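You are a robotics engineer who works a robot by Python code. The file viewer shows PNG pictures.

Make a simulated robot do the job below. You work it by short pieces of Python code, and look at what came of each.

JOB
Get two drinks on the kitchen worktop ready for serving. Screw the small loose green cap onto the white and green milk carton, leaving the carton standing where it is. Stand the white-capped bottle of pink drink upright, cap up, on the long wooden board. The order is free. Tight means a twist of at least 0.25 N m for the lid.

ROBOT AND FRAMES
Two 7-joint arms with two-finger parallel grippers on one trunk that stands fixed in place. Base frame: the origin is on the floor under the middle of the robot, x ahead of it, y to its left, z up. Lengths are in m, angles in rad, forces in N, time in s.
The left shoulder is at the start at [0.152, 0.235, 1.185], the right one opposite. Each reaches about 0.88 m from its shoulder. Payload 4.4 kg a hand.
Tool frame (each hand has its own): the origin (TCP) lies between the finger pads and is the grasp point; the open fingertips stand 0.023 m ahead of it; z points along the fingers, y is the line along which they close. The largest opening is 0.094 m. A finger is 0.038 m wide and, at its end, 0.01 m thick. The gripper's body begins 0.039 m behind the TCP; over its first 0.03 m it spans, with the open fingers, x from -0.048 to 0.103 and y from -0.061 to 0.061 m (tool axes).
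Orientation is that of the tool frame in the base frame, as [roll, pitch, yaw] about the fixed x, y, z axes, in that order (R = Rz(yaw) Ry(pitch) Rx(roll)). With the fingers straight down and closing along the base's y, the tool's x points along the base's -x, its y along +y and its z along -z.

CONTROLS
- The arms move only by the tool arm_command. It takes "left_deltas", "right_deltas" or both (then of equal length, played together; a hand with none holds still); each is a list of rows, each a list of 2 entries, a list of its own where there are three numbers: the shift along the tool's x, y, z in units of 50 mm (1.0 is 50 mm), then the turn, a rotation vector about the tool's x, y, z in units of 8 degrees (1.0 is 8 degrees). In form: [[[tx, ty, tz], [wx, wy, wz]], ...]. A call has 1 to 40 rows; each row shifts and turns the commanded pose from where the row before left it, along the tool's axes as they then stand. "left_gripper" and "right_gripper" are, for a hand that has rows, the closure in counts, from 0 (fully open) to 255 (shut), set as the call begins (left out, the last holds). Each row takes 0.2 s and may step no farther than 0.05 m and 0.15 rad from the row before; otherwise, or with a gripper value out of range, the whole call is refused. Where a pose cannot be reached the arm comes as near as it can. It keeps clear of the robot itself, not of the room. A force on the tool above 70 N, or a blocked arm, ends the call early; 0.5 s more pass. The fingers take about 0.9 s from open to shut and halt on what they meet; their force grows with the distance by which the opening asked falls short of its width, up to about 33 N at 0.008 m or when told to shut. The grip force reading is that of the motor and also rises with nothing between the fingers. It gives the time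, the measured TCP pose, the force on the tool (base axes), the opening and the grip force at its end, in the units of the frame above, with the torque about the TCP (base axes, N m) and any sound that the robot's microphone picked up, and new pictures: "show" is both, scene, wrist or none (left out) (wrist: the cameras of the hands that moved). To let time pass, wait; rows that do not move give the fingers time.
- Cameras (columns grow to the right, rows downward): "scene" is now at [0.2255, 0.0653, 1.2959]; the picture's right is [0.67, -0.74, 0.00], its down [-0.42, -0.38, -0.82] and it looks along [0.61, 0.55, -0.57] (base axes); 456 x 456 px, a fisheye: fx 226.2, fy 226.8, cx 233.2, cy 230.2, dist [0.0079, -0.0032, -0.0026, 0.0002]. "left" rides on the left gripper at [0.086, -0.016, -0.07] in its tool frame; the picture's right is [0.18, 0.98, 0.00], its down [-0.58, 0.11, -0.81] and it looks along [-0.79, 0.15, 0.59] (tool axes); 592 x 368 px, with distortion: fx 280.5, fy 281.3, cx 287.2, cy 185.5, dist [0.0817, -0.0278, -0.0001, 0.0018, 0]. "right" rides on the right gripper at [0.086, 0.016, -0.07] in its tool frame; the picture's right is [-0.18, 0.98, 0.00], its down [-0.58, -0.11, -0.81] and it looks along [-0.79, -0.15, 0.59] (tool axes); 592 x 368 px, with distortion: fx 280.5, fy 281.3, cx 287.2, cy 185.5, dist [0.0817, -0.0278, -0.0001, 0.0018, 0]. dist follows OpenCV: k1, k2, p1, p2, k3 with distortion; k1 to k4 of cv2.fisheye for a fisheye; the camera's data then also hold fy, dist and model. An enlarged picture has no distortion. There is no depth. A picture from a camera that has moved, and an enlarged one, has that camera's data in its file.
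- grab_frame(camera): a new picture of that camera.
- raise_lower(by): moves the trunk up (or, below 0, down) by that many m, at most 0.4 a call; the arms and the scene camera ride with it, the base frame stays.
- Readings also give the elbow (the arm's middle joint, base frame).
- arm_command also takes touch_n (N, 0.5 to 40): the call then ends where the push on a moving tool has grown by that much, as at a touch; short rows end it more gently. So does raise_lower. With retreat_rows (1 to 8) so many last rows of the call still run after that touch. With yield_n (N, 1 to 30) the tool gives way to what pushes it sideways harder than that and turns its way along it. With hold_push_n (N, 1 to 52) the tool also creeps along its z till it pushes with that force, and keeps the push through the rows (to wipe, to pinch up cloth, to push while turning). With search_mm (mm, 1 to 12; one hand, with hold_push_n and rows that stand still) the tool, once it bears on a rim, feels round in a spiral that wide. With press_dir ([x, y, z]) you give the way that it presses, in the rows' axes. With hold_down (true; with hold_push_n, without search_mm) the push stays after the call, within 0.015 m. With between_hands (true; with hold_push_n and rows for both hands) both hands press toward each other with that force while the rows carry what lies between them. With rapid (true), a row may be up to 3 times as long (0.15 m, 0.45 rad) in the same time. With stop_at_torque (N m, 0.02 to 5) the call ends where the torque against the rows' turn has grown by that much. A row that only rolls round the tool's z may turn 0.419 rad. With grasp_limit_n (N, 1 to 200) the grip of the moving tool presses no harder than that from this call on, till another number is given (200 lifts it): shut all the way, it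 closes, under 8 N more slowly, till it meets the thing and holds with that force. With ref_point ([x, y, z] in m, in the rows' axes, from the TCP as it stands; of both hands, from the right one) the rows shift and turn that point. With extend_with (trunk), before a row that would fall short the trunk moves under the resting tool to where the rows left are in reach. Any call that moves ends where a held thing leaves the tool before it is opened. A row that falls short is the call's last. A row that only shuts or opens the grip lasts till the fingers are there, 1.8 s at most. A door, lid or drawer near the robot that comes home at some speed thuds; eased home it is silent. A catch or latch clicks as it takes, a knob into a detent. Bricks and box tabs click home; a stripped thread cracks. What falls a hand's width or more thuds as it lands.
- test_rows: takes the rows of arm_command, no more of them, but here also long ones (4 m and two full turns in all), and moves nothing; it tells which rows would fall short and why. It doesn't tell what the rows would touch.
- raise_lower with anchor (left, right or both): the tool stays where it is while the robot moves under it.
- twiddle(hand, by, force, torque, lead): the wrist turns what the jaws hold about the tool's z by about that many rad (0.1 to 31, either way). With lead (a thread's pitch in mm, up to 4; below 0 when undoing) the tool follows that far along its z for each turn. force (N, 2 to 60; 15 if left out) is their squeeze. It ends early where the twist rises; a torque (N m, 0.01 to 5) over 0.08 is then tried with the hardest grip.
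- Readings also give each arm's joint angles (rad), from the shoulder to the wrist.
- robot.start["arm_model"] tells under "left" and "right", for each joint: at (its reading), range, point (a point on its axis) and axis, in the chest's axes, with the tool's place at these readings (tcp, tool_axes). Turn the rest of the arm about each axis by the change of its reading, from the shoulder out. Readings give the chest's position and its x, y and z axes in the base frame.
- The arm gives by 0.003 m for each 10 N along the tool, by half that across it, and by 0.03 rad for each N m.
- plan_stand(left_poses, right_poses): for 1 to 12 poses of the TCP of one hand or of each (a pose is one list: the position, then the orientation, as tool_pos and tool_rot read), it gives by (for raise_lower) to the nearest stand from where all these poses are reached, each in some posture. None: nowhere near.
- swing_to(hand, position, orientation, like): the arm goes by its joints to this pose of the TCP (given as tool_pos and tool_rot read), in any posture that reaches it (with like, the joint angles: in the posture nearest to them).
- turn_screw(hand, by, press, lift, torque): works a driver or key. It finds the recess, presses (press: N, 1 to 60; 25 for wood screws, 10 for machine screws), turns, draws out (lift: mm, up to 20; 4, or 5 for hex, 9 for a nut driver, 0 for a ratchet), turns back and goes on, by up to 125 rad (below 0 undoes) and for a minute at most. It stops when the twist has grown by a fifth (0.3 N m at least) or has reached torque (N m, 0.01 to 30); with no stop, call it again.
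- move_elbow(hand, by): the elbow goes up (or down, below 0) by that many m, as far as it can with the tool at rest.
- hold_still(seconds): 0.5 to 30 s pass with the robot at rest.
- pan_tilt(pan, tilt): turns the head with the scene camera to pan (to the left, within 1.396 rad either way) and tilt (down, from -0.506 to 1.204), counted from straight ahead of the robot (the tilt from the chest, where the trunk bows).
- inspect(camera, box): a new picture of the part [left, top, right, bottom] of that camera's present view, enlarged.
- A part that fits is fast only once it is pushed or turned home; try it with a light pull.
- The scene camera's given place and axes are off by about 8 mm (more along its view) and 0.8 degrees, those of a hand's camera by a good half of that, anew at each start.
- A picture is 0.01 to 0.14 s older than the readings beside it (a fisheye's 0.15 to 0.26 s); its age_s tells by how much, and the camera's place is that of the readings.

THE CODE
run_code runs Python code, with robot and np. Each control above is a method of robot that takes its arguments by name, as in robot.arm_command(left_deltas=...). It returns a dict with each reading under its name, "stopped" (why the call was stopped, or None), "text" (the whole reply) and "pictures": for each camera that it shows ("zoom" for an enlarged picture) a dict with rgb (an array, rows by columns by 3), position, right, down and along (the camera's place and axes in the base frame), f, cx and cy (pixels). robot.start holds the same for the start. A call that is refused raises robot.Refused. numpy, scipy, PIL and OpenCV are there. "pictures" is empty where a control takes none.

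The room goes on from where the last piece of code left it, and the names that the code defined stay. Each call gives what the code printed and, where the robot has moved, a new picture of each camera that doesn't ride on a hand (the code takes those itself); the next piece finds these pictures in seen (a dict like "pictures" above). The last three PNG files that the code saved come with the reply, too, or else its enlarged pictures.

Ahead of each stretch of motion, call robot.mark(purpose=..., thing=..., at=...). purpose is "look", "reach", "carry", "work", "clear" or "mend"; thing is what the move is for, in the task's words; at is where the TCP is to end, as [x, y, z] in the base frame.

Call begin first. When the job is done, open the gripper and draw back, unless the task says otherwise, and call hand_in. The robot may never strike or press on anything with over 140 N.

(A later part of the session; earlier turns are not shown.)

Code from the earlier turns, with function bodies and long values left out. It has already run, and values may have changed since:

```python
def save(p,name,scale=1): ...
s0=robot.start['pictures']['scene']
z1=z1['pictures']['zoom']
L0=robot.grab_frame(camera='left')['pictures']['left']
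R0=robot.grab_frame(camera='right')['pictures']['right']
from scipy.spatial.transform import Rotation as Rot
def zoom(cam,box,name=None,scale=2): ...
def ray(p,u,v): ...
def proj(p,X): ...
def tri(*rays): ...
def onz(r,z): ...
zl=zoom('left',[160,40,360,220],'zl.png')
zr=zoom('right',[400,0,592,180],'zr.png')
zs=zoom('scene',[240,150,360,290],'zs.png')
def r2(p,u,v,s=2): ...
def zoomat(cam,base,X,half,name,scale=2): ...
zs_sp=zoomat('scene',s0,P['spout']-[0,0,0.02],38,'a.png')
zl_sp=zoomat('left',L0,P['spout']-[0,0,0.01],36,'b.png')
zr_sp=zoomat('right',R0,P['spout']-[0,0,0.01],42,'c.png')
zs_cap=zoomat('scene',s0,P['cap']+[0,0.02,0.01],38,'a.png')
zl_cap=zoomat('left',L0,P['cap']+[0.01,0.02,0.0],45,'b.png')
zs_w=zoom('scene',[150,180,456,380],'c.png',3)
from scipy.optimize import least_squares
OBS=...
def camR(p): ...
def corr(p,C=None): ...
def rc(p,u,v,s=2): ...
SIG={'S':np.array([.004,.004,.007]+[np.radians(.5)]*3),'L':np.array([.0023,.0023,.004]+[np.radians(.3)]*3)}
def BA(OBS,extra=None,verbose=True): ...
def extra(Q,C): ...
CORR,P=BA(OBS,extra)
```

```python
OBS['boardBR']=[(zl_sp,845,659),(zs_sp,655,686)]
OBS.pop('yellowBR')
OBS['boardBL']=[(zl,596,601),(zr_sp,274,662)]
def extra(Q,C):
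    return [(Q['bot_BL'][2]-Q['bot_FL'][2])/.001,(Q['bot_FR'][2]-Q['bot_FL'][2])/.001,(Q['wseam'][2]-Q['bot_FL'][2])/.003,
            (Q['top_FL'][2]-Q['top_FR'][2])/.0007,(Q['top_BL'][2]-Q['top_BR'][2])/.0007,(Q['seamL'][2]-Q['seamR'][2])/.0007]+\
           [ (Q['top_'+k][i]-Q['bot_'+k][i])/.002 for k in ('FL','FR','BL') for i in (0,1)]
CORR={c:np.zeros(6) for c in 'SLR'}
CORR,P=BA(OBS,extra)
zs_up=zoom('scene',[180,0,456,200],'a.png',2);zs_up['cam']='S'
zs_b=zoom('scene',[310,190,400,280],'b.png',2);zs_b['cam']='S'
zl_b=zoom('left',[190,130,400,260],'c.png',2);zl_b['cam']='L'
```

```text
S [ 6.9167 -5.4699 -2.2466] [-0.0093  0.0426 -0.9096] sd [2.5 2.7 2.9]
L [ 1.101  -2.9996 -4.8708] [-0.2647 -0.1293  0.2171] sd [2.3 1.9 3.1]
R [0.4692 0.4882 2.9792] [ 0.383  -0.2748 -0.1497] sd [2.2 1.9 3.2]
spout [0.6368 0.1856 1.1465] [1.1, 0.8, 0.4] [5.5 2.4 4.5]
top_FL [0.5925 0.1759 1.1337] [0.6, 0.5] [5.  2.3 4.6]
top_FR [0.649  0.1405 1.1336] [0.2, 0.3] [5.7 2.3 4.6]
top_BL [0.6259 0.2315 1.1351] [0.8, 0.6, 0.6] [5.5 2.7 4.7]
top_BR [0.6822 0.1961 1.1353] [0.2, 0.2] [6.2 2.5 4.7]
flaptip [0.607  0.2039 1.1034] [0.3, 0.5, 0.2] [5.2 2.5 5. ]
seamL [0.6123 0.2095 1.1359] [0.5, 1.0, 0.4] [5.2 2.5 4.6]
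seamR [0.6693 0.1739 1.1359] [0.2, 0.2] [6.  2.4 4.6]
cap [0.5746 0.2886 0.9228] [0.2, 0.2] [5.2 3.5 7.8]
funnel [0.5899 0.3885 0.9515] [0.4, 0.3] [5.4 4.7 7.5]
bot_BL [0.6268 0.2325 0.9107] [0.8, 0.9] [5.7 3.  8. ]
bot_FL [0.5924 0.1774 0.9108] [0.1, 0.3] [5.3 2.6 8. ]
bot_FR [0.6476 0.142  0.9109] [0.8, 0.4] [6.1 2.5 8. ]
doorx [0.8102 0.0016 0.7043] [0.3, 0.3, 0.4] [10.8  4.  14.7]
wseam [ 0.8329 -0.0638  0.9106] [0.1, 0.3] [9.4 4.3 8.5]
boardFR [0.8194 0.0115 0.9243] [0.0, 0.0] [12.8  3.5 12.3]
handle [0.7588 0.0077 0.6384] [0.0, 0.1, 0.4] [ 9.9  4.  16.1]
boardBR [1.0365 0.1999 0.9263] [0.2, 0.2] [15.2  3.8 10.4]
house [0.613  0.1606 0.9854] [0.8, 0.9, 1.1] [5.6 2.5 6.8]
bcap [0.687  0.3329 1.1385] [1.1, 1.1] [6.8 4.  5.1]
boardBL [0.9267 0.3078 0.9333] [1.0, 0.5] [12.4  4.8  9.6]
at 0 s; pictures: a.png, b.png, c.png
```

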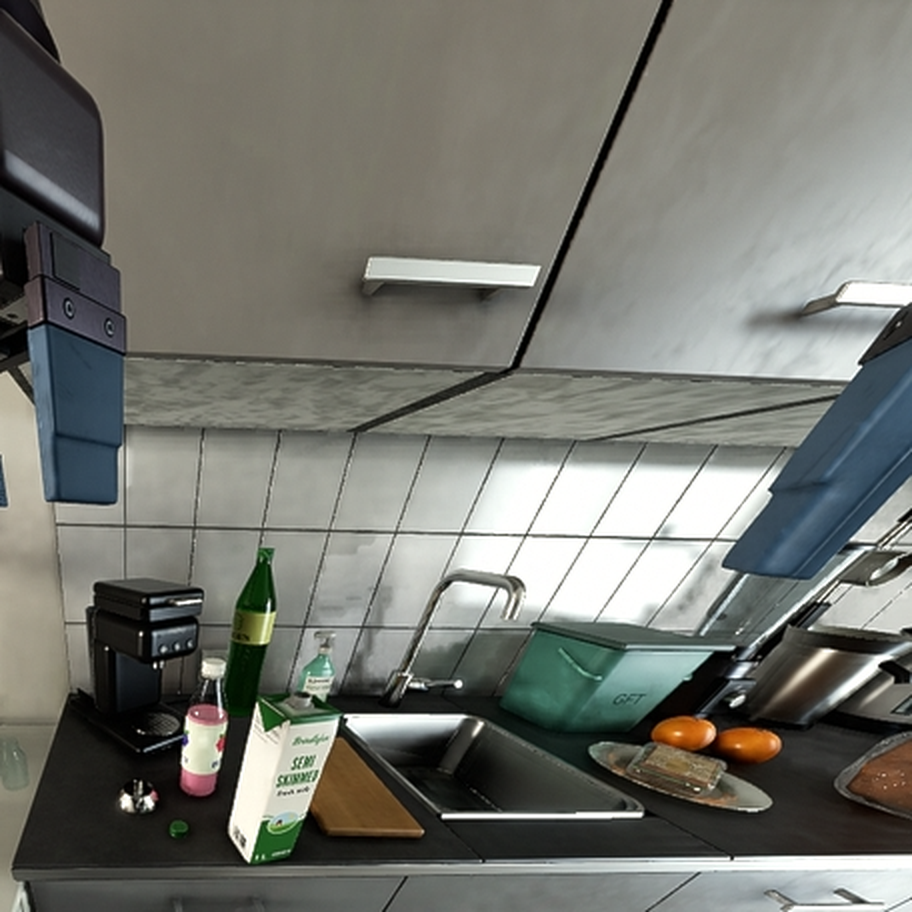

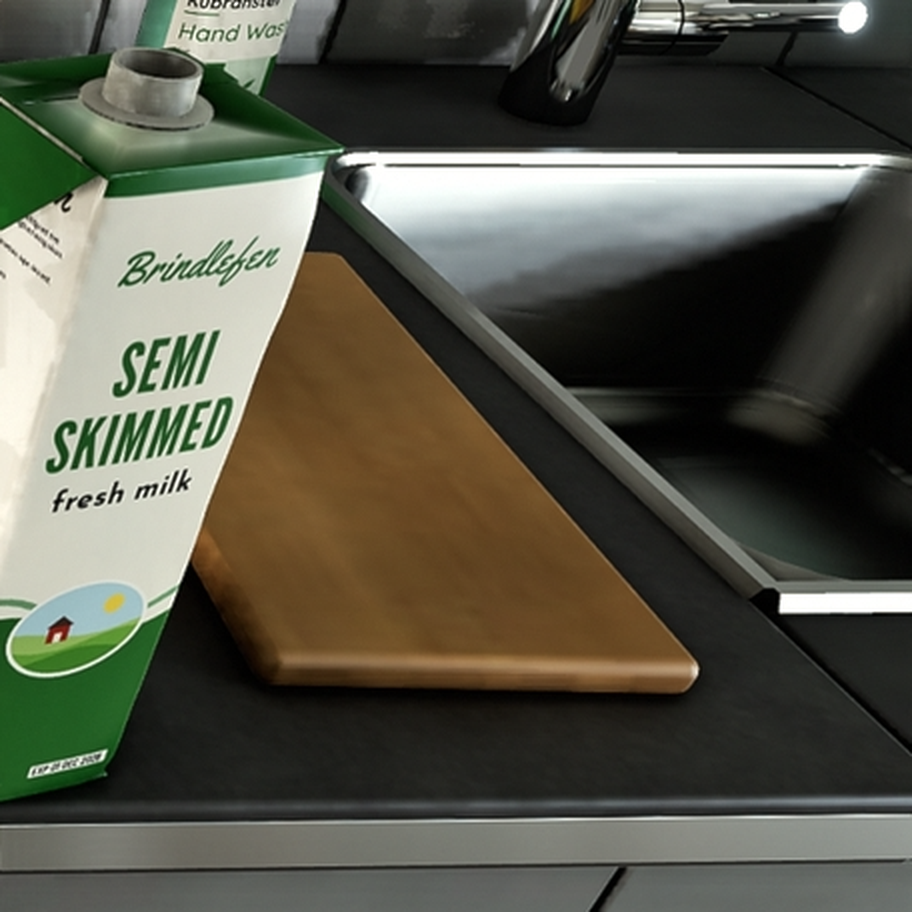

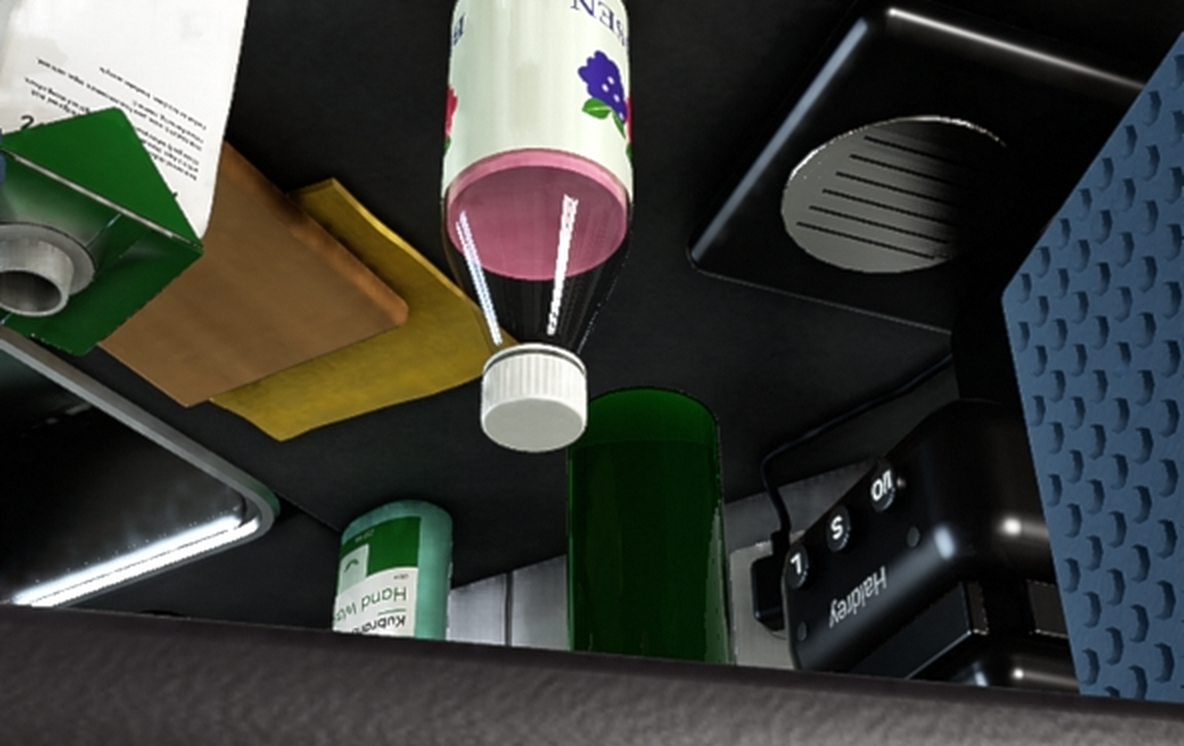

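```python
ZT=0.911
a=onz(rc(zs_w,58,378,3),ZT);b=onz(rc(zs_w,1106,363,3),ZT);c=onz(rc(zs_w,138,125,3),ZT);d=onz(rc(zs_w,750,128,3),ZT)
print('front',a,b,'back',c,d)
eu=(b-a)/np.linalg.norm(b-a);en=np.array([-eu[1],eu[0],0]);print(eu,en,np.degrees(np.arctan2(en[1],en[0])),a@en,b@en,c@en,d@en)
def onplane(r,n,k):
    o,dd=r;return o+dd*(k-o@n)/(dd@n)
wall=(c@en+d@en)/2
u=onplane(rc(zs_up,356,432),en,wall);print('cab back bottom',u)
f=onz(rc(zs_up,515,369),u[2]);print('cab front',f,f@en, 'by side plane',onplane(rc(zs_up,515,369),eu,u@eu))
print('board',[onz(rc(zs_b,*q),0.925) for q in [(275,660),(697,662),(338,254)]])
print('green bottle base front',onz(rc(zl_b,645,388),ZT),onz(rc(zs,370,326),ZT))
print('coffee base',onz(rc(zl_b,885,10),ZT+.02),onz(rc(zl_b,690,262),ZT+.02))
print('L button',tri(rc(zl_b,797,566),rc(zs,202,73)),'IO',tri(rc(zl_b,882,487),rc(zs,107,91)))
def width(p,a,b,X,s=2):
    r1,r2_=rc(p,*a,s),rc(p,*b,s);return np.arccos(r1[1]@r2_[1])*np.linalg.norm(X-r1[0])
print('cap d',width(zl_cap,(437,328),(559,322),P['cap']-[0,0,.01]),width(zs_cap,(426,555),(559,548),P['cap']-[0,0,.01]))
print('spout d',width(zl_sp,(472,438),(627,465),P['spout']),width(zs_sp,(354,432),(478,444),P['spout']))
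print('bcap d',width(zl_b,(481,415),(587,415),P['bcap']),'bottle d',width(zl_b,(442,190),(634,190),P['bcap']-[0,0,.095]))
print('bottle base front',onz(rc(zs_cap,632,315),ZT),onz(rc(zl_cap,610,640),ZT))
print('bcap lower front',onplane(rc(zs,280,192),np.array([.866,.5,0]),P['bcap']@np.array([.866,.5,0])-.016),onplane(rc(zs,280,184),np.array([.866,.5,0]),P['bcap']@np.array([.866,.5,0])-.016))
print('funnel d',width(zl_cap,(735,450),(1072,430),P['funnel']-[0,0,.04]))
n=np.array([.349,.223,0]);n/=np.linalg.norm(n)
print('cap front bottom',onplane(rc(zs_cap,490,609),n,P['cap']@n-.0135))
print('small bottle',onz(rc(zs_w,62,258,3),0.85))
```

```text
front [0.3619 0.41   0.911 ] [ 1.094  -0.3326  0.911 ] back [0.7947 0.8429 0.911 ] [ 1.6211 -0.0122  0.911 ]
[ 0.702  -0.7122  0.    ] [0.7122 0.702  0.    ] 44.58810201650696 0.5455897073854559 0.5455897073854559 1.1576856617976077 1.1459511558867448
cab back bottom [1.2198 0.4033 1.454 ]
cab front [0.9706 0.1579 1.454 ] 0.8020613537588743 by side plane [0.9708 0.1579 1.454 ]
board [array([0.723 , 0.1196, 0.925 ]), array([0.823 , 0.0135, 0.925 ]), array([1.04  , 0.2013, 0.925 ])]
green bottle base front [0.9966 0.4494 0.911 ] [1.0023 0.432  0.911 ]
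coffee base [0.6849 0.4738 0.931 ] [0.8569 0.4381 0.931 ]
L button (array([0.8057, 0.458 , 1.1172]), [0.0005241835657342201, 0.0005241835657346241]) IO (array([0.7389, 0.4682, 1.119 ]), [0.0004661910110769336, 0.0004661910110771693])
cap d 0.02816060310806524 0.028388628962578766
spout d 0.022005269763062954 0.02230558075319725
bcap d 0.0329041547456713 bottle d 0.06626435117781644
bottle base front [0.6668 0.3165 0.911 ] [0.6608 0.3302 0.911 ]
bcap lower front [0.6739 0.3237 1.1204] [0.6737 0.324  1.1237]
funnel d 0.08097121876457077
cap front bottom [0.5638 0.2803 0.9111]
small bottle [0.5037 0.654  0.85  ]
at 0 s; pictures: none, as the robot has not moved
```

```python
print('vase front',onz(rc(s0,215,470),0.85),onz(rc(L0,1095,100),0.85))
print('smallbottle top',tri(rc(s0,309,421),rc(L0,976,155)))
zs_g=zoom('scene',[40,0,250,110],'a.png',2);zs_g['cam']='S'
def Rtool(yaw,lean=0):
    # fingers down, -x of tool facing azimuth yaw; lean tips the fingers toward that azimuth
    R0_=np.diag([-1.,1,-1])
    return Rot.from_euler('z',yaw,degrees=True).as_matrix()@Rot.from_euler('y',-lean,degrees=True).as_matrix()@R0_
def eul(R): return Rot.from_matrix(R).as_euler('xyz')
def pose(p,R): return [float(v) for v in list(p)+list(eul(R))]
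for nm,l in {'bottle':[pose([.687,.333,1.135],Rtool(0))],'board.82':[pose([.82,.11,1.15],Rtool(-10))],'board.85':[pose([.85,.135,1.15],Rtool(-10))],'board.877':[pose([.877,.16,1.15],Rtool(-10))],'board lean':[pose([.877,.16,1.17],Rtool(-10,20))],
   'cap':[pose([.575,.289,.936],Rtool(-31))],'spout':[pose([.637,.186,1.17],Rtool(-31))]}.items():
    print(nm,robot.plan_stand(left_poses=l)['text'])
print(robot.plan_stand(right_poses=[pose([.633,.18,1.04],Rtool(58.5,90))])['text'])
```

```text
vase front [0.3643 0.8181 0.85  ] [0.4897 0.8197 0.85  ]
smallbottle top (array([0.5091, 0.6629, 0.9511]), [0.0009088202929658278, 0.0009088202929659843])
bottle by: 0.0
board.82 by: -0.1
board.85 by: -0.1
board.877 by: None
board lean by: -0.1
cap by: 0.0
spout by: 0.0
code10:14: UserWarning: Gimbal lock detected. Setting third angle to zero since it is not possible to uniquely determine all angles.
  print(robot.plan_stand(right_poses=[pose([.633,.18,1.04],Rtool(58.5,90))])['text'])
by: 0.0
at 0 s; pictures: scene, a.png
```

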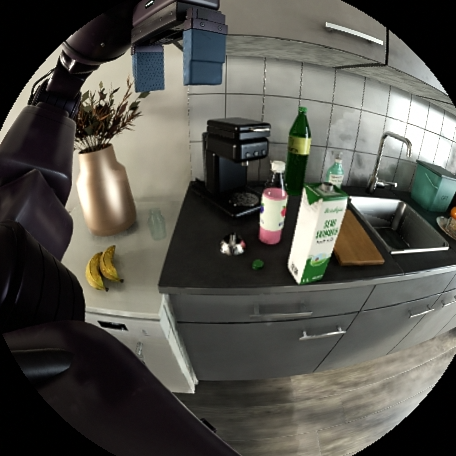

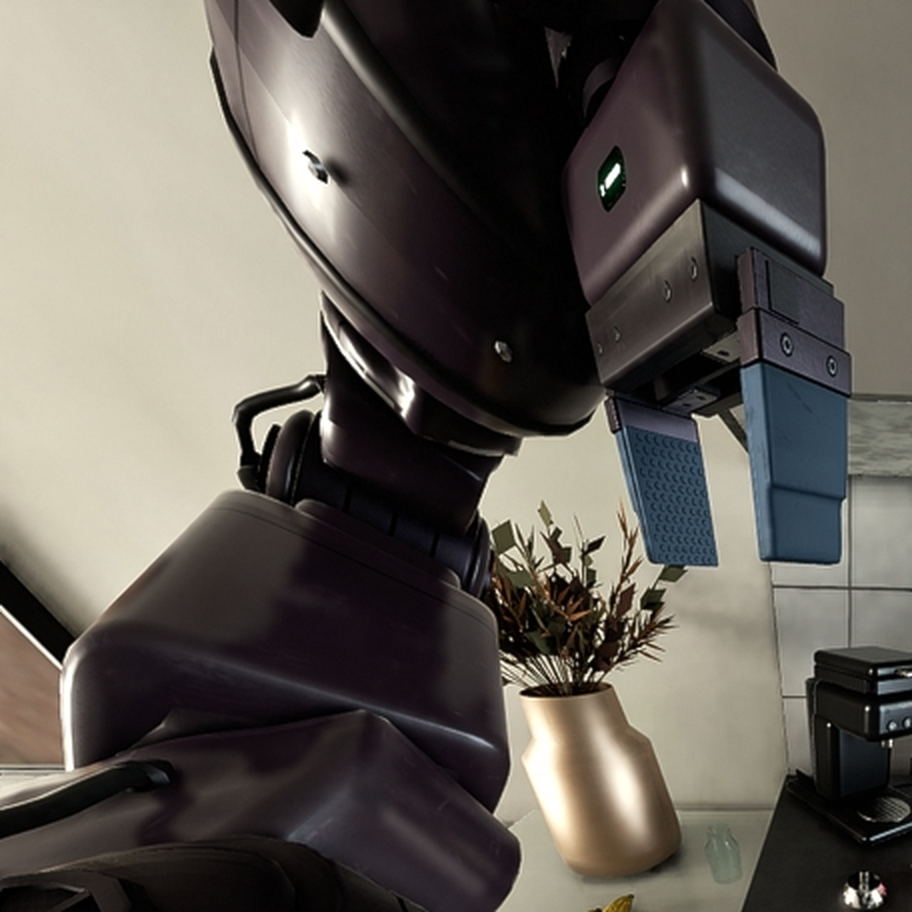

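```python
import warnings;warnings.filterwarnings('ignore')
from scipy.interpolate import PchipInterpolator
ST=dict(robot.start)
def upd(r):
    for k,v in r.items():
        if k!='pictures': ST[k]=v
    return r
def cur(h): return np.array(ST[h+'_tool_pos'],float),Rot.from_euler('xyz',ST[h+'_tool_rot']).as_matrix()
def path(wps,n=None,vmax=0.04,wmax=0.12,ease=0.25):
    ps=np.array([w[0] for w in wps],float);Rb=wps[0][1]
    rv=np.array([Rot.from_matrix(Rb.T@w[1]).as_rotvec() for w in wps])
    seg=[max(np.linalg.norm(ps[i+1]-ps[i])/vmax,Rot.from_matrix(wps[i][1].T@wps[i+1][1]).magnitude()/wmax,1e-4) for i in range(len(wps)-1)]
    s=np.r_[0,np.cumsum(seg)]
    f=PchipInterpolator(s,np.c_[ps,rv])
    ss=np.linspace(0,s[-1],600);Y=f(ss);Rs=Rot.from_rotvec(Y[:,3:])
    c=np.r_[0,np.cumsum(np.maximum(np.linalg.norm(np.diff(Y[:,:3],axis=0),axis=1)/vmax,(Rs[:-1].inv()*Rs[1:]).magnitude()/wmax)+1e-12)]
    if n is None: n=max(2,int(np.ceil(c[-1]/(1-ease))))
    t=np.linspace(0,1,1001);v=np.minimum(1,np.minimum(t,1-t)/max(ease,1e-6)+1e-6);u=np.cumsum(v);u=(u-u[0])/(u[-1]-u[0])
    sk=np.interp(np.interp(np.linspace(0,1,n+1),t,u)*c[-1],c,ss);Y=f(sk)
    return [(y[:3],Rb@Rot.from_rotvec(y[3:]).as_matrix()) for y in Y]
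def rows(poses):
    out=[]
    for (p0,Ra),(p1,Rb) in zip(poses[:-1],poses[1:]):
        out.append([[float(v) for v in Ra.T@(p1-p0)/0.05],[float(v) for v in np.degrees(Rot.from_matrix(Ra.T@Rb).as_rotvec())/8]])
    return out
Z=[[0,0,0],[0,0,0]]
bc=P['bcap']-[0,0,.0075]
for lean in (15,20,25,30):
    Rg=Rtool(0,lean);Rp=Rtool(-12,lean)
    g=bc-0.012*Rg[:,2];pl=np.array([.85,.135,bc[2]+.015])-0.012*Rp[:,2]
    ps=[cur('left'),(g-0.06*Rg[:,2],Rg),(g,Rg),(g+[0,0,.05],Rg),(pl+[0,0,.035],Rp),(pl,Rp),(pl-0.08*Rp[:,2],Rp),(np.array([.575,.289,1.2]),Rtool(-31)),(np.array([.575,.289,.936]),Rtool(-31)),(np.array([.575,.289,1.2]),Rtool(-31)),(np.array([.637,.186,1.2]),Rtool(-31))]
    print(lean,robot.test_rows(left_deltas=rows(ps))['text'])
pl_,Rl=cur('left')
print(proj(corr(zs_g),[pl_+Rl@[0,.047,.023],pl_+Rl@[0,-.057,.023]])*2)
```

```text
15 every row is in reach
20 every row is in reach
25 every row is in reach
30 every row is in reach
[[677.077  556.3279]
 [799.1962 549.2875]]
at 0 s; pictures: scene
```

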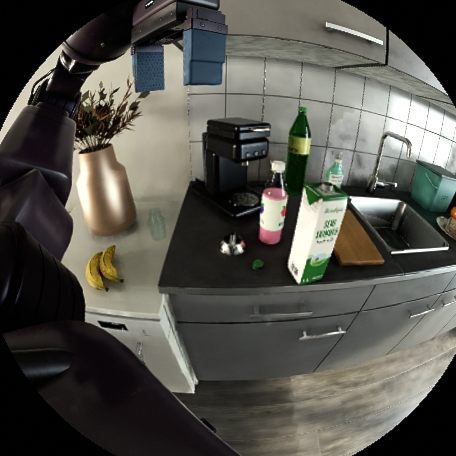

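```python
def show(r,hs=('left',)):
    upd(r);print('t',r['t'],'stopped:',r['stopped'])
    for h in hs: print(h,r[h+'_tool_pos'],r[h+'_tool_rot'],'F',r[h+'_force'],'T',r[h+'_torque'],'w',r[h+'_width'],'gf',r[h+'_gripper_force'],'q',r[h+'_joint angles'],'el',r[h+'_elbow'])
def cnt(w): return int(round(255*(1-w/0.094)))
start_left=cur('left')
Rg=Rtool(0,25);g=bc-0.012*Rg[:,2];pre=g-0.06*Rg[:,2]
ps=path([cur('left'),(g-0.11*Rg[:,2]-[0.02,0,0],Rtool(0,23)),(pre,Rg)])
print(len(ps),pre)
robot.mark(purpose='reach',thing='white-capped bottle of pink drink',at=[float(v) for v in g])
r=robot.arm_command(left_deltas=rows(ps),left_gripper=cnt(0.065),show='wrist');print(r['text']);upd(r)
L1=r['pictures']['left'];L1['cam']='L';save(L1,'a.png',2)
```

```text
13 [0.6566 0.3329 1.1962]
t: 2.9
left_tool_pos: [0.6579, 0.3333, 1.194]
left_tool_rot: [3.14, 0.432, 3.141]
left_force: [-0.6, 0.1, 0.2]
left_torque: [0.0, -0.01, 0.01]
left_width: 0.0651
left_gripper_force: 0.1
left_joint angles: [1.695, 1.524, -1.016, 1.878, -1.59, 1.47, -2.353]
left_elbow: [0.3361, 0.5558, 1.2655]
right_tool_pos: [0.4576, -0.049, 1.3193]
right_tool_rot: [-3.14, 0.003, 3.141]
right_force: [-0.1, 0.2, -0.6]
right_torque: [-0.01, 0.04, -0.04]
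right_width: 0.0942
right_gripper_force: 0.0
right_joint angles: [2.161, 0.93, -0.911, 1.929, -0.963, 1.92, -1.466]
right_elbow: [0.4646, -0.3687, 1.3466]
left joints allow a turn about the tool's z of: [0.524, -5.236]
trunk travel left (down, up): [-0.174, 0.215]
chest position: [0.1055, 0.0006, 1.1663]
chest axes: [[0.9569, -0.0001, -0.2903], [0.0, 1.0, -0.0001], [0.2903, 0.0001, 0.9569]]
head pan, tilt: [0.74, 0.606]
at 3 s; pictures: scene, a.png
```

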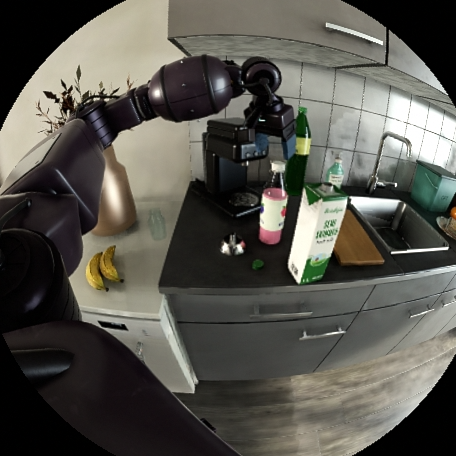

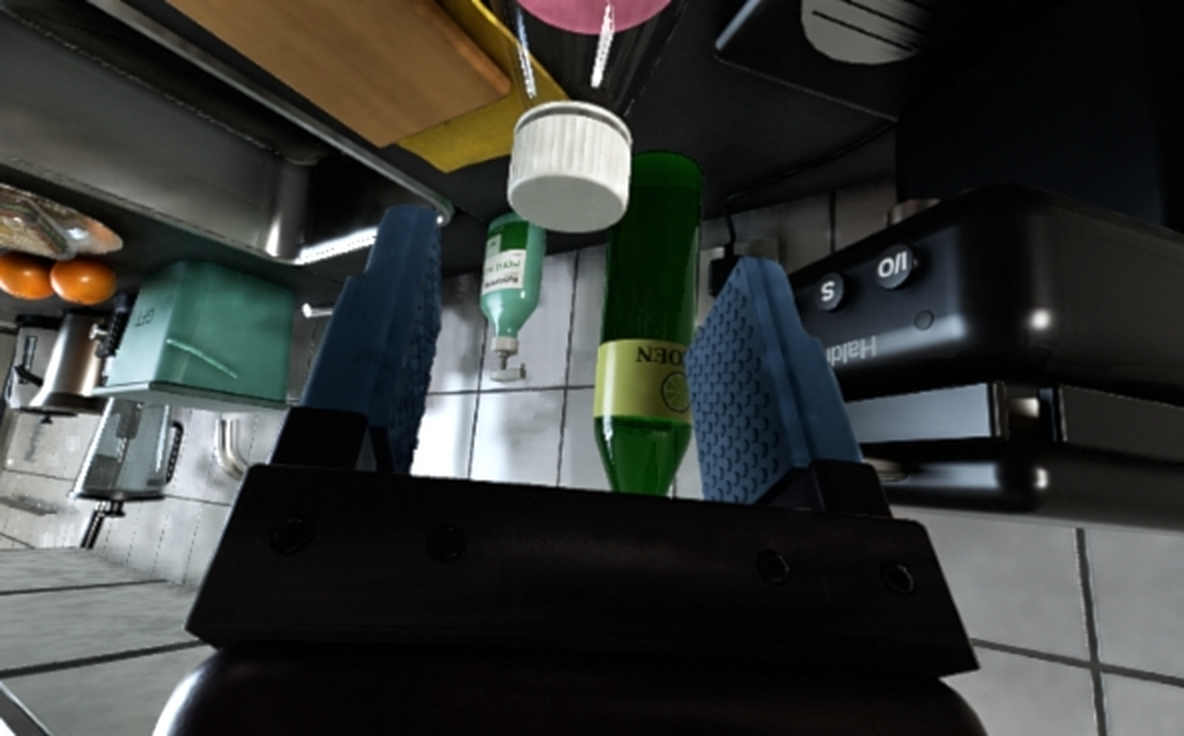

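```python
s1=seen['scene'];s1['cam']='S'
zl1=zoom('left',[150,0,380,143],'a.png');zl1['cam']='L'
zs1=zoom('scene',[235,110,315,190],'b.png');zs1['cam']='S'
zl1b=zoom('left',[340,0,540,180],'c.png');zl1b['cam']='L'
print(proj(corr(zl1),[P['bcap'],P['boardBL'],P['boardBR']])*2)
print(zl1['position'],L1['position'])
```

```text
[[686.8575 467.783 ]
 [526.8422 225.0884]
 [207.5016 360.8481]]
[0.551  0.3169 1.2211] [0.551  0.3169 1.2211]
at 3 s; pictures: a.png, b.png, c.png
```

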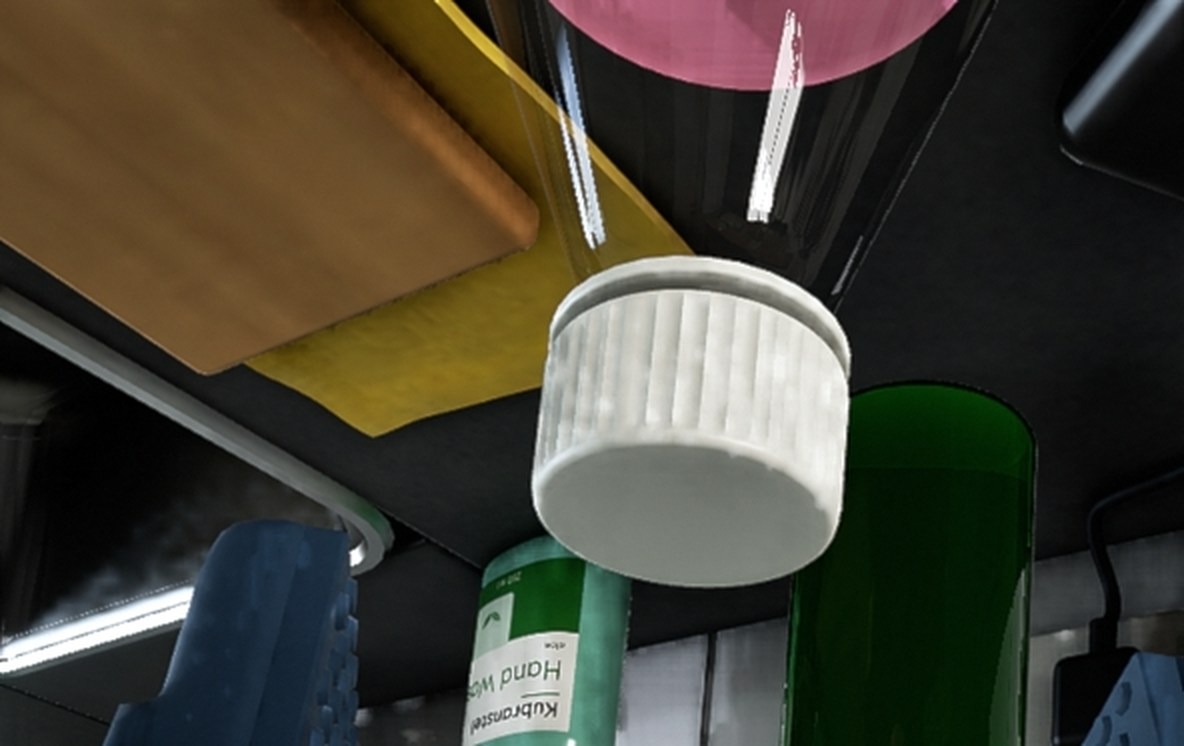

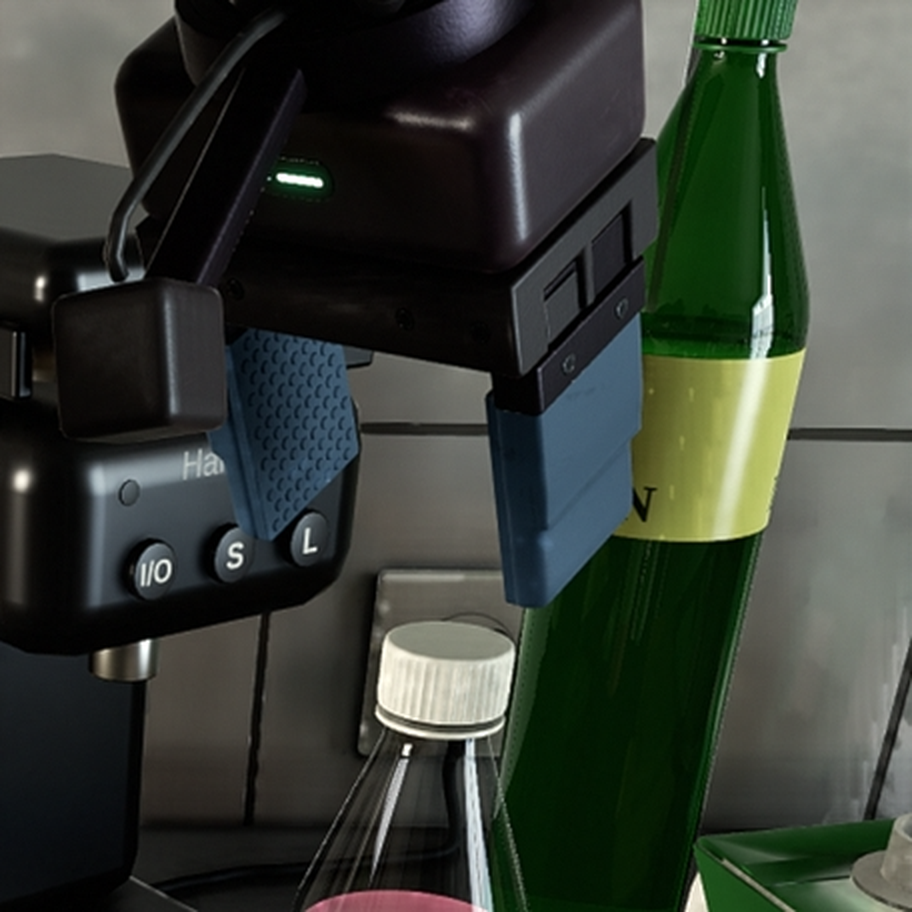

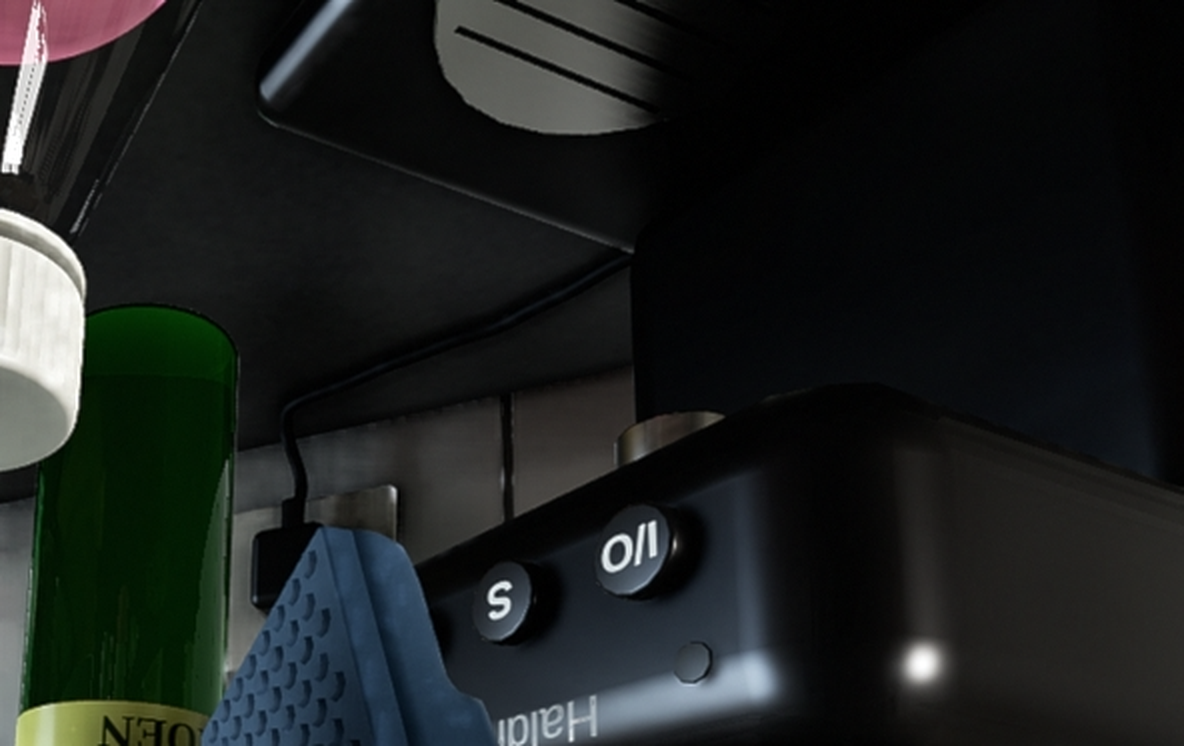

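```python
OBS['bcap']=[(zl_b,534,423),(zs1,449,642),(zl1,686,519)]
OBS['boardBR'].append((zl1,207,373))
OBS['boardBL'].append((zl1,535,243))
OBS['yellowBR']=[(zl_sp,1018,724),(zl1,373,437)]
OBS['btnS']=[(zl_b,837,527),(zs1,234,556),(zl1b,500,601)]
OBS['btnIO']=[(zl_b,882,487),(zs1,156,573),(zl1b,630,547)]
OBS['led']=[(zl_b,913,536),(zs1,129,492),(zl1b,691,663)]
OBS['f1pp']=[(zl1b,323,527),(zs1,273,540)]
OBS['f1pm']=[(L1,686,352),(zs1,359,447)]
OBS['f1mp']=[(zl1,348,530),(zs1,505,601)]
pose1=cur('left');w1=ST['left_width']
extra0=extra
def extra1(Q,C):
    p,R=pose1;a,b,c=[R.T@(Q[k]-p) for k in ('f1pp','f1pm','f1mp')]
    return extra0(Q,C)+[(a[0]+b[0])/.0015,(a[1]+c[1])/.0008,(a[2]-.023)/.001,(b[2]-.023)/.001,(c[2]-.023)/.001,(a[0]-c[0])/.0005,(a[1]-b[1])/.0007]
CORR,P=BA(OBS,extra1)
for k in ('f1pp','f1pm','f1mp'): print(k,pose1[1].T@(P[k]-pose1[0]))
```

```text
S [ 6.2865 -2.7197 -6.7063] [ 0.3393 -0.1183 -1.298 ] sd [1.4 1.6 2.1]
L [ -0.7351  -5.4188 -10.1108] [-0.4335  0.0038 -0.1037] sd [0.5 0.8 1.4]
R [-0.8561 -1.5371 -1.364 ] [ 0.1421 -0.0922 -0.1448] sd [1.7 1.3 1.7]
spout [0.6305 0.1845 1.1507] [1.2, 0.9, 0.3] [1.5 0.8 1.1]
top_FL [0.5864 0.1746 1.1378] [0.9, 0.7] [1.6 1.  1.2]
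top_FR [0.6428 0.1397 1.1379] [0.1, 0.2] [1.8 1.  1.2]
top_BL [0.6194 0.23   1.1394] [1.0, 0.8, 0.9] [1.5 0.7 1.1]
top_BR [0.6757 0.1951 1.1397] [0.3, 0.2] [1.7 0.8 1.2]
flaptip [0.6009 0.2025 1.1078] [0.6, 0.6, 0.1] [1.5 0.8 1.2]
seamL [0.606  0.2081 1.1401] [0.6, 0.9, 0.3] [1.5 0.7 1.1]
seamR [0.6629 0.173  1.1402] [0.1, 0.1] [1.6 0.8 1.2]
cap [0.568  0.2858 0.9297] [0.1, 0.1] [1.9 1.2 2.1]
funnel [0.5824 0.3847 0.9582] [0.5, 0.5] [1.9 1.4 1.9]
bot_BL [0.6201 0.2306 0.9179] [0.7, 0.7] [1.9 1.2 2.1]
bot_FL [0.5862 0.1758 0.918 ] [0.1, 0.3] [1.8 1.2 2.1]
bot_FR [0.6416 0.1411 0.918 ] [0.7, 0.3] [2.  1.2 2.2]
doorx [0.8027 0.0026 0.7159] [0.3, 0.5, 0.5] [4.6 2.1 6.1]
wseam [ 0.8261 -0.0622  0.9179] [0.1, 0.2] [4.2 2.  3.5]
boardFR [0.8117 0.0122 0.9323] [0.1, 0.3] [9.2 1.8 9. ]
handle [0.7518 0.0085 0.6513] [0.1, 0.2, 0.3] [4.4 2.2 6.9]
boardBR [1.022  0.2003 0.9378] [1.0, 0.5, 0.4] [3.8 1.1 2.3]
house [0.607  0.1593 0.9913] [0.7, 0.7, 0.9] [1.9 1.1 2.1]
bcap [0.6799 0.3304 1.1445] [1.8, 2.0, 1.0] [1.5 0.5 0.9]
boardBL [0.9205 0.3076 0.9396] [2.1, 0.1, 0.8] [3.3 1.1 2.6]
yellowBR [1.0647 0.2531 0.9283] [0.6, 0.5] [9.8 1.4 5.7]
btnS [0.7599 0.4587 1.1248] [0.3, 1.2, 1.0] [2.7 1.7 1.3]
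btnIO [0.7297 0.4652 1.1237] [0.7, 0.5, 0.4] [2.4 1.7 1.3]
led [0.7208 0.4696 1.148 ] [0.5, 0.7, 0.7] [2.2 1.6 1.1]
f1pp [0.6507 0.3666 1.166 ] [0.6, 2.3] [0.9 0.5 0.7]
f1pm [0.6845 0.3667 1.1812] [2.9, 3.5] [1.  0.7 0.7]
f1mp [0.6507 0.3003 1.1653] [0.5, 1.4] [1.  0.5 0.7]
f1pp [0.0183 0.0332 0.0225]
f1pm [-0.0188  0.0334  0.0228]
f1mp [ 0.0185 -0.033   0.023 ]
at 3 s; pictures: none, as the robot has not moved
```

```python
ZT=0.918
bc=P['bcap']-[0,0,.008]
g=bc-0.011*Rg[:,2];print(g)
# commanded pose is where the last rows ended
CMD={'left':(pre,Rg),'right':cur('right')}
ps=path([CMD['left'],(g-0.03*Rg[:,2],Rg),(g,Rg)],vmax=0.018)
robot.mark(purpose='reach',thing='white-capped bottle of pink drink',at=[float(v) for v in g])
r=robot.arm_command(left_deltas=rows(ps),show='wrist');show(r);CMD['left']=ps[-1]
L2=r['pictures']['left'];L2['cam']='L';save(L2,'a.png',2)
print(cur('left')[0]-g, proj(corr(L2),P['bcap'])*2)
zs2=zoom('scene',[235,120,315,200],'b.png');zs2['cam']='S'
```

```text
[0.6753 0.3304 1.1464]
t 4.1 stopped: None
left [0.6754, 0.3284, 1.1446] [3.14, 0.432, 3.141] F [-0.6, 0.5, 0.6] T [-0.03, 0.01, -0.01] w 0.0651 gf 0.1 q [1.62, 1.482, -1.045, 1.871, -1.667, 1.388, -2.332] el [0.3476, 0.5518, 1.2476]
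[ 0.0001 -0.002  -0.0018] [[581.0744 374.4937]]
at 4 s; pictures: scene, a.png, b.png
```

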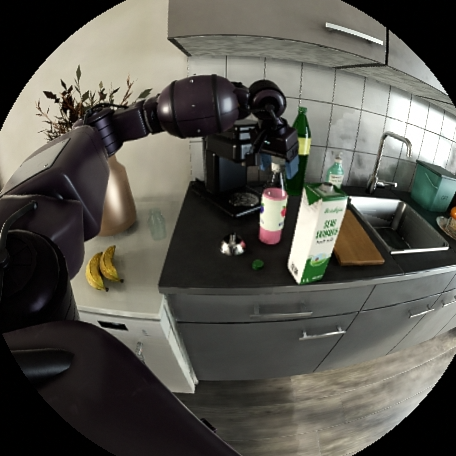

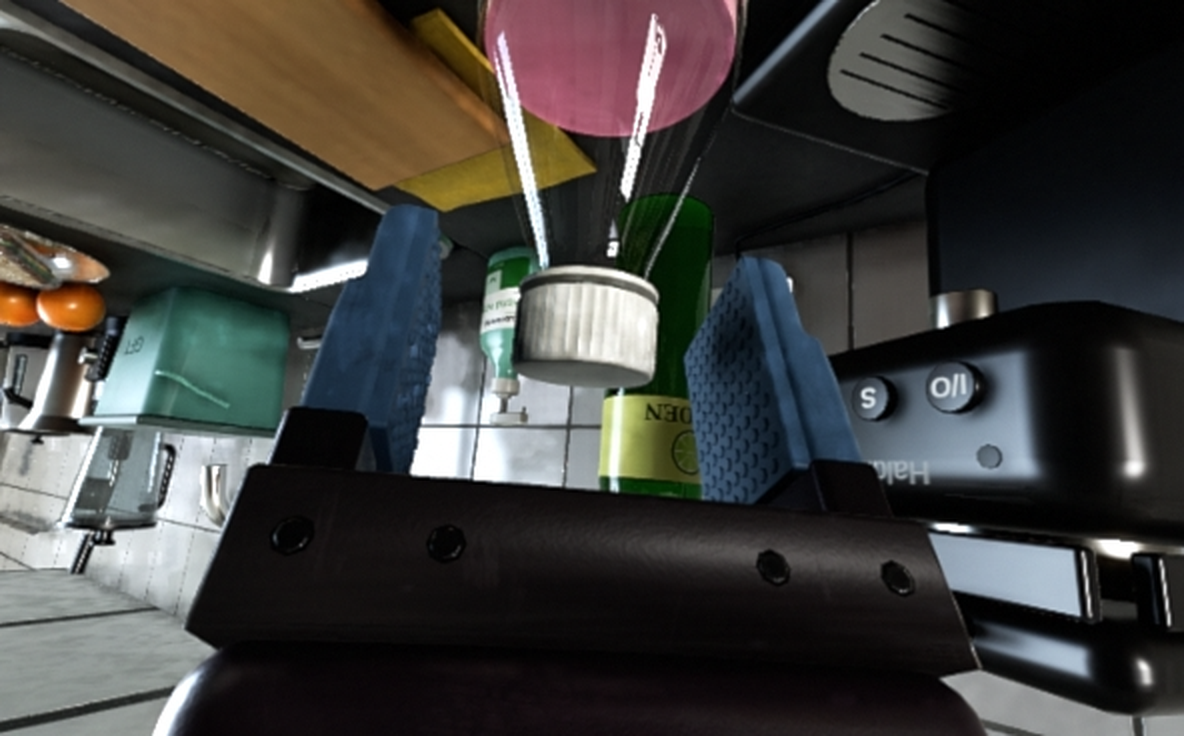

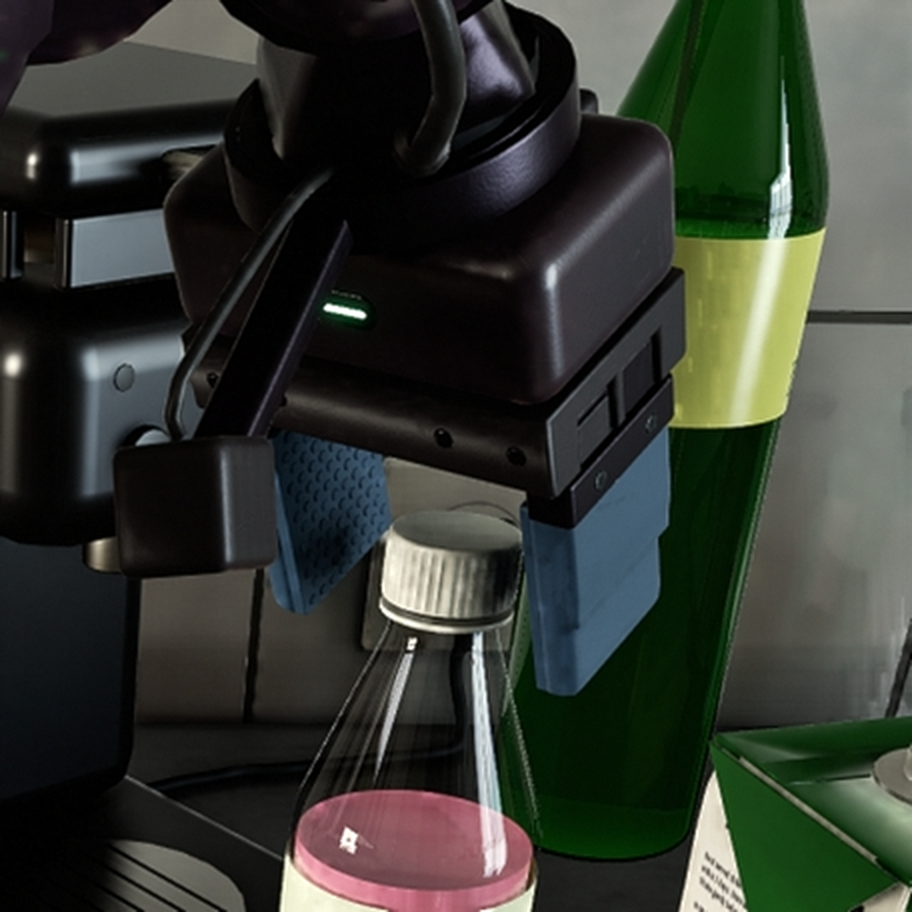

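```python
def step(h,d,R=None):
    p0,R0_=CMD[h];return (p0+np.array(d,float),R0_ if R is None else R)
ps=[CMD['left'],step('left',[0,.002,.001])]
r=robot.arm_command(left_deltas=rows(ps)+[Z,Z,Z],left_gripper=255,show='wrist');show(r);CMD['left']=ps[-1]
L3=r['pictures']['left'];L3['cam']='L';save(L3,'a.png',2)
grasp_b=cur('left')
zs3=zoom('scene',[220,130,340,260],'b.png');zs3['cam']='S'
```

```text
t 5.2 stopped: None
left [0.6745, 0.3303, 1.1457] [3.14, 0.432, 3.139] F [-0.5, -0.7, 0.6] T [0.04, -0.02, -0.01] w 0.0309 gf 32.7 q [1.618, 1.487, -1.044, 1.871, -1.663, 1.388, -2.339] el [0.3416, 0.5539, 1.2479]
at 5 s; pictures: scene, a.png, b.png
```

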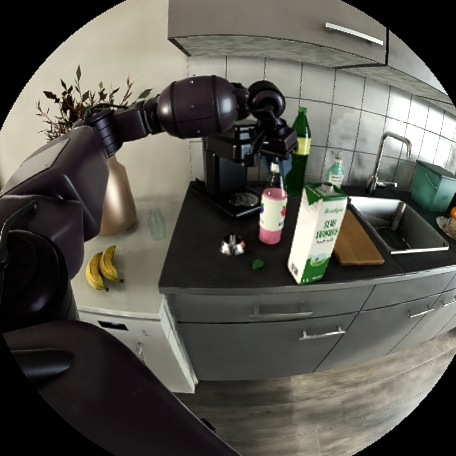

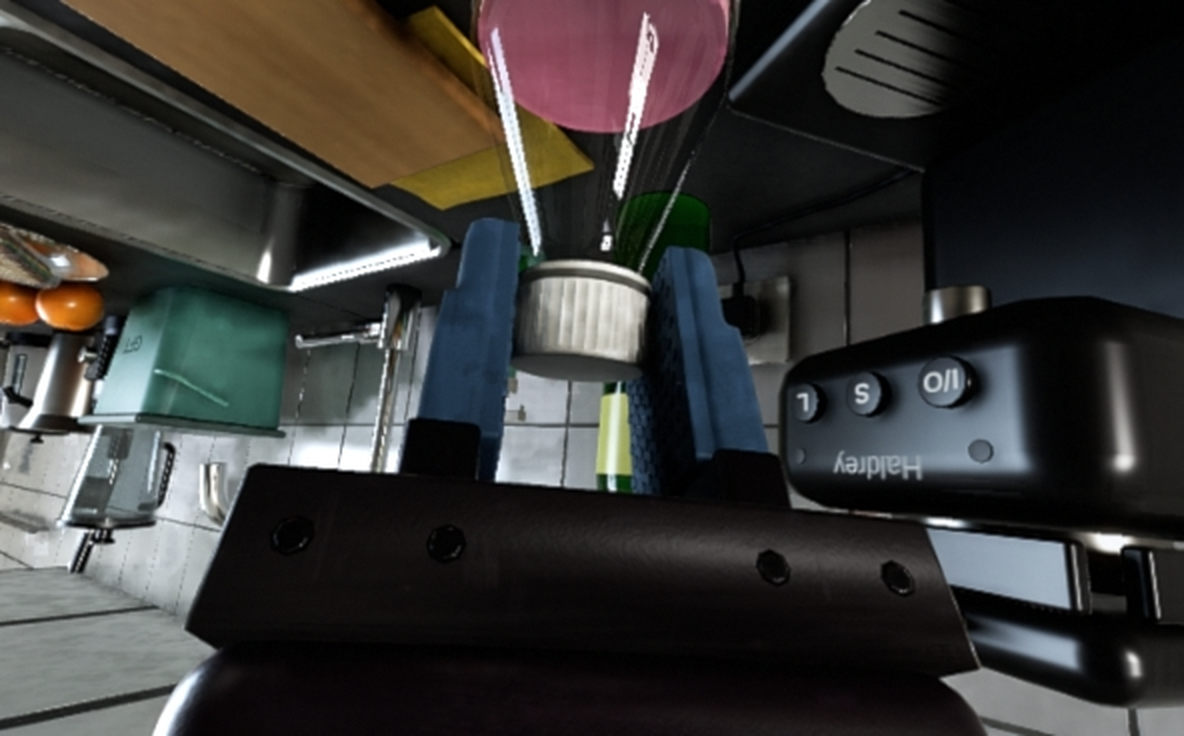

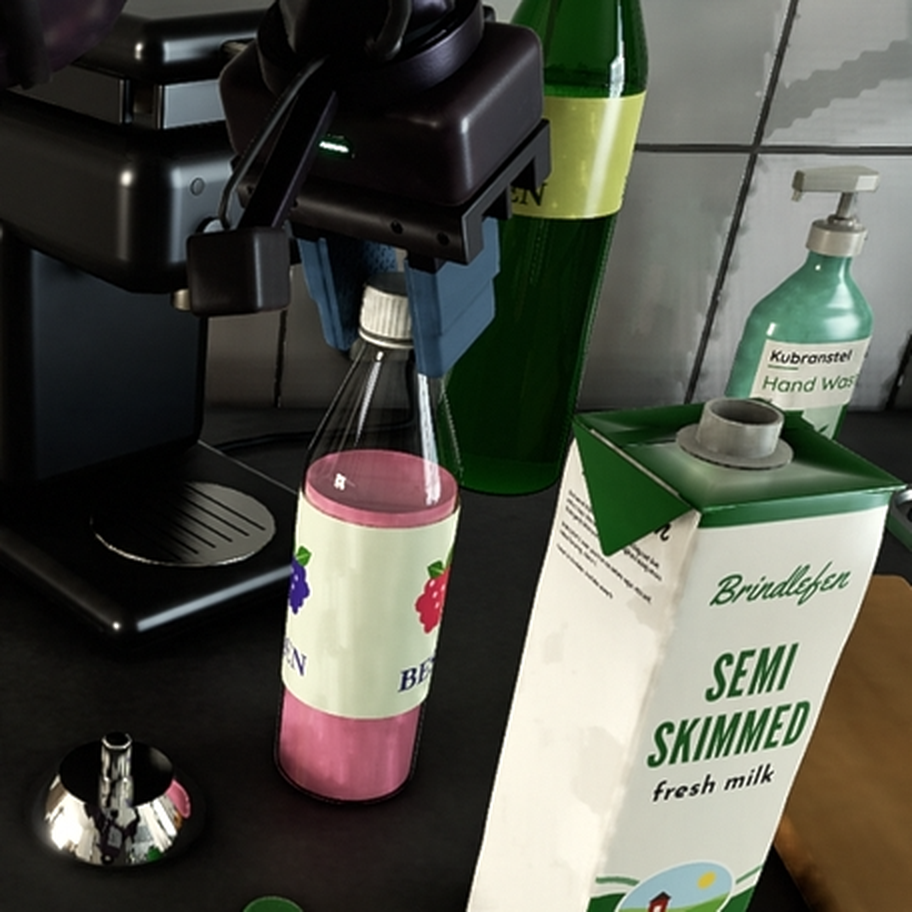

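```python
Rp=Rtool(-10,25);p0=CMD['left'][0]
pl=np.array([.852,.146,0])-0.011*Rp[:,2];pl[2]=p0[2]+0.017
ps=path([CMD['left'],(p0+[0.004,-0.002,.03],Rg),(np.array([.775,.272,p0[2]+.055]),Rtool(-4,25)),(pl+[-.004,.008,.04],Rp),(pl+[0,0,.017],Rp)],vmax=0.028)
print(len(ps),robot.test_rows(left_deltas=rows(ps))['text'])
robot.mark(purpose='carry',thing='white-capped bottle of pink drink',at=[float(v) for v in pl])
r=robot.arm_command(left_deltas=rows(ps),show='wrist');show(r);CMD['left']=ps[-1];print(ps[-1][0])
L4=r['pictures']['left'];L4['cam']='L';save(L4,'a.png',2)
zs4=zoom('scene',[280,130,410,280],'b.png');zs4['cam']='S'
zr4=zoom('right',[320,40,592,260],'c.png');zr4['cam']='R'
```

```text
16 every row is in reach
t 8.7 stopped: None
left [0.849, 0.1456, 1.181] [-3.14, 0.436, 2.968] F [-0.5, -0.1, -4.7] T [-0.01, 0.03, -0.01] w 0.0309 gf 33.1 q [1.895, 0.808, -1.126, 1.082, -1.745, 1.436, -2.623] el [0.5063, 0.3501, 1.2397]
[0.8474 0.1468 1.1814]
at 9 s; pictures: scene, a.png, b.png, c.png
```

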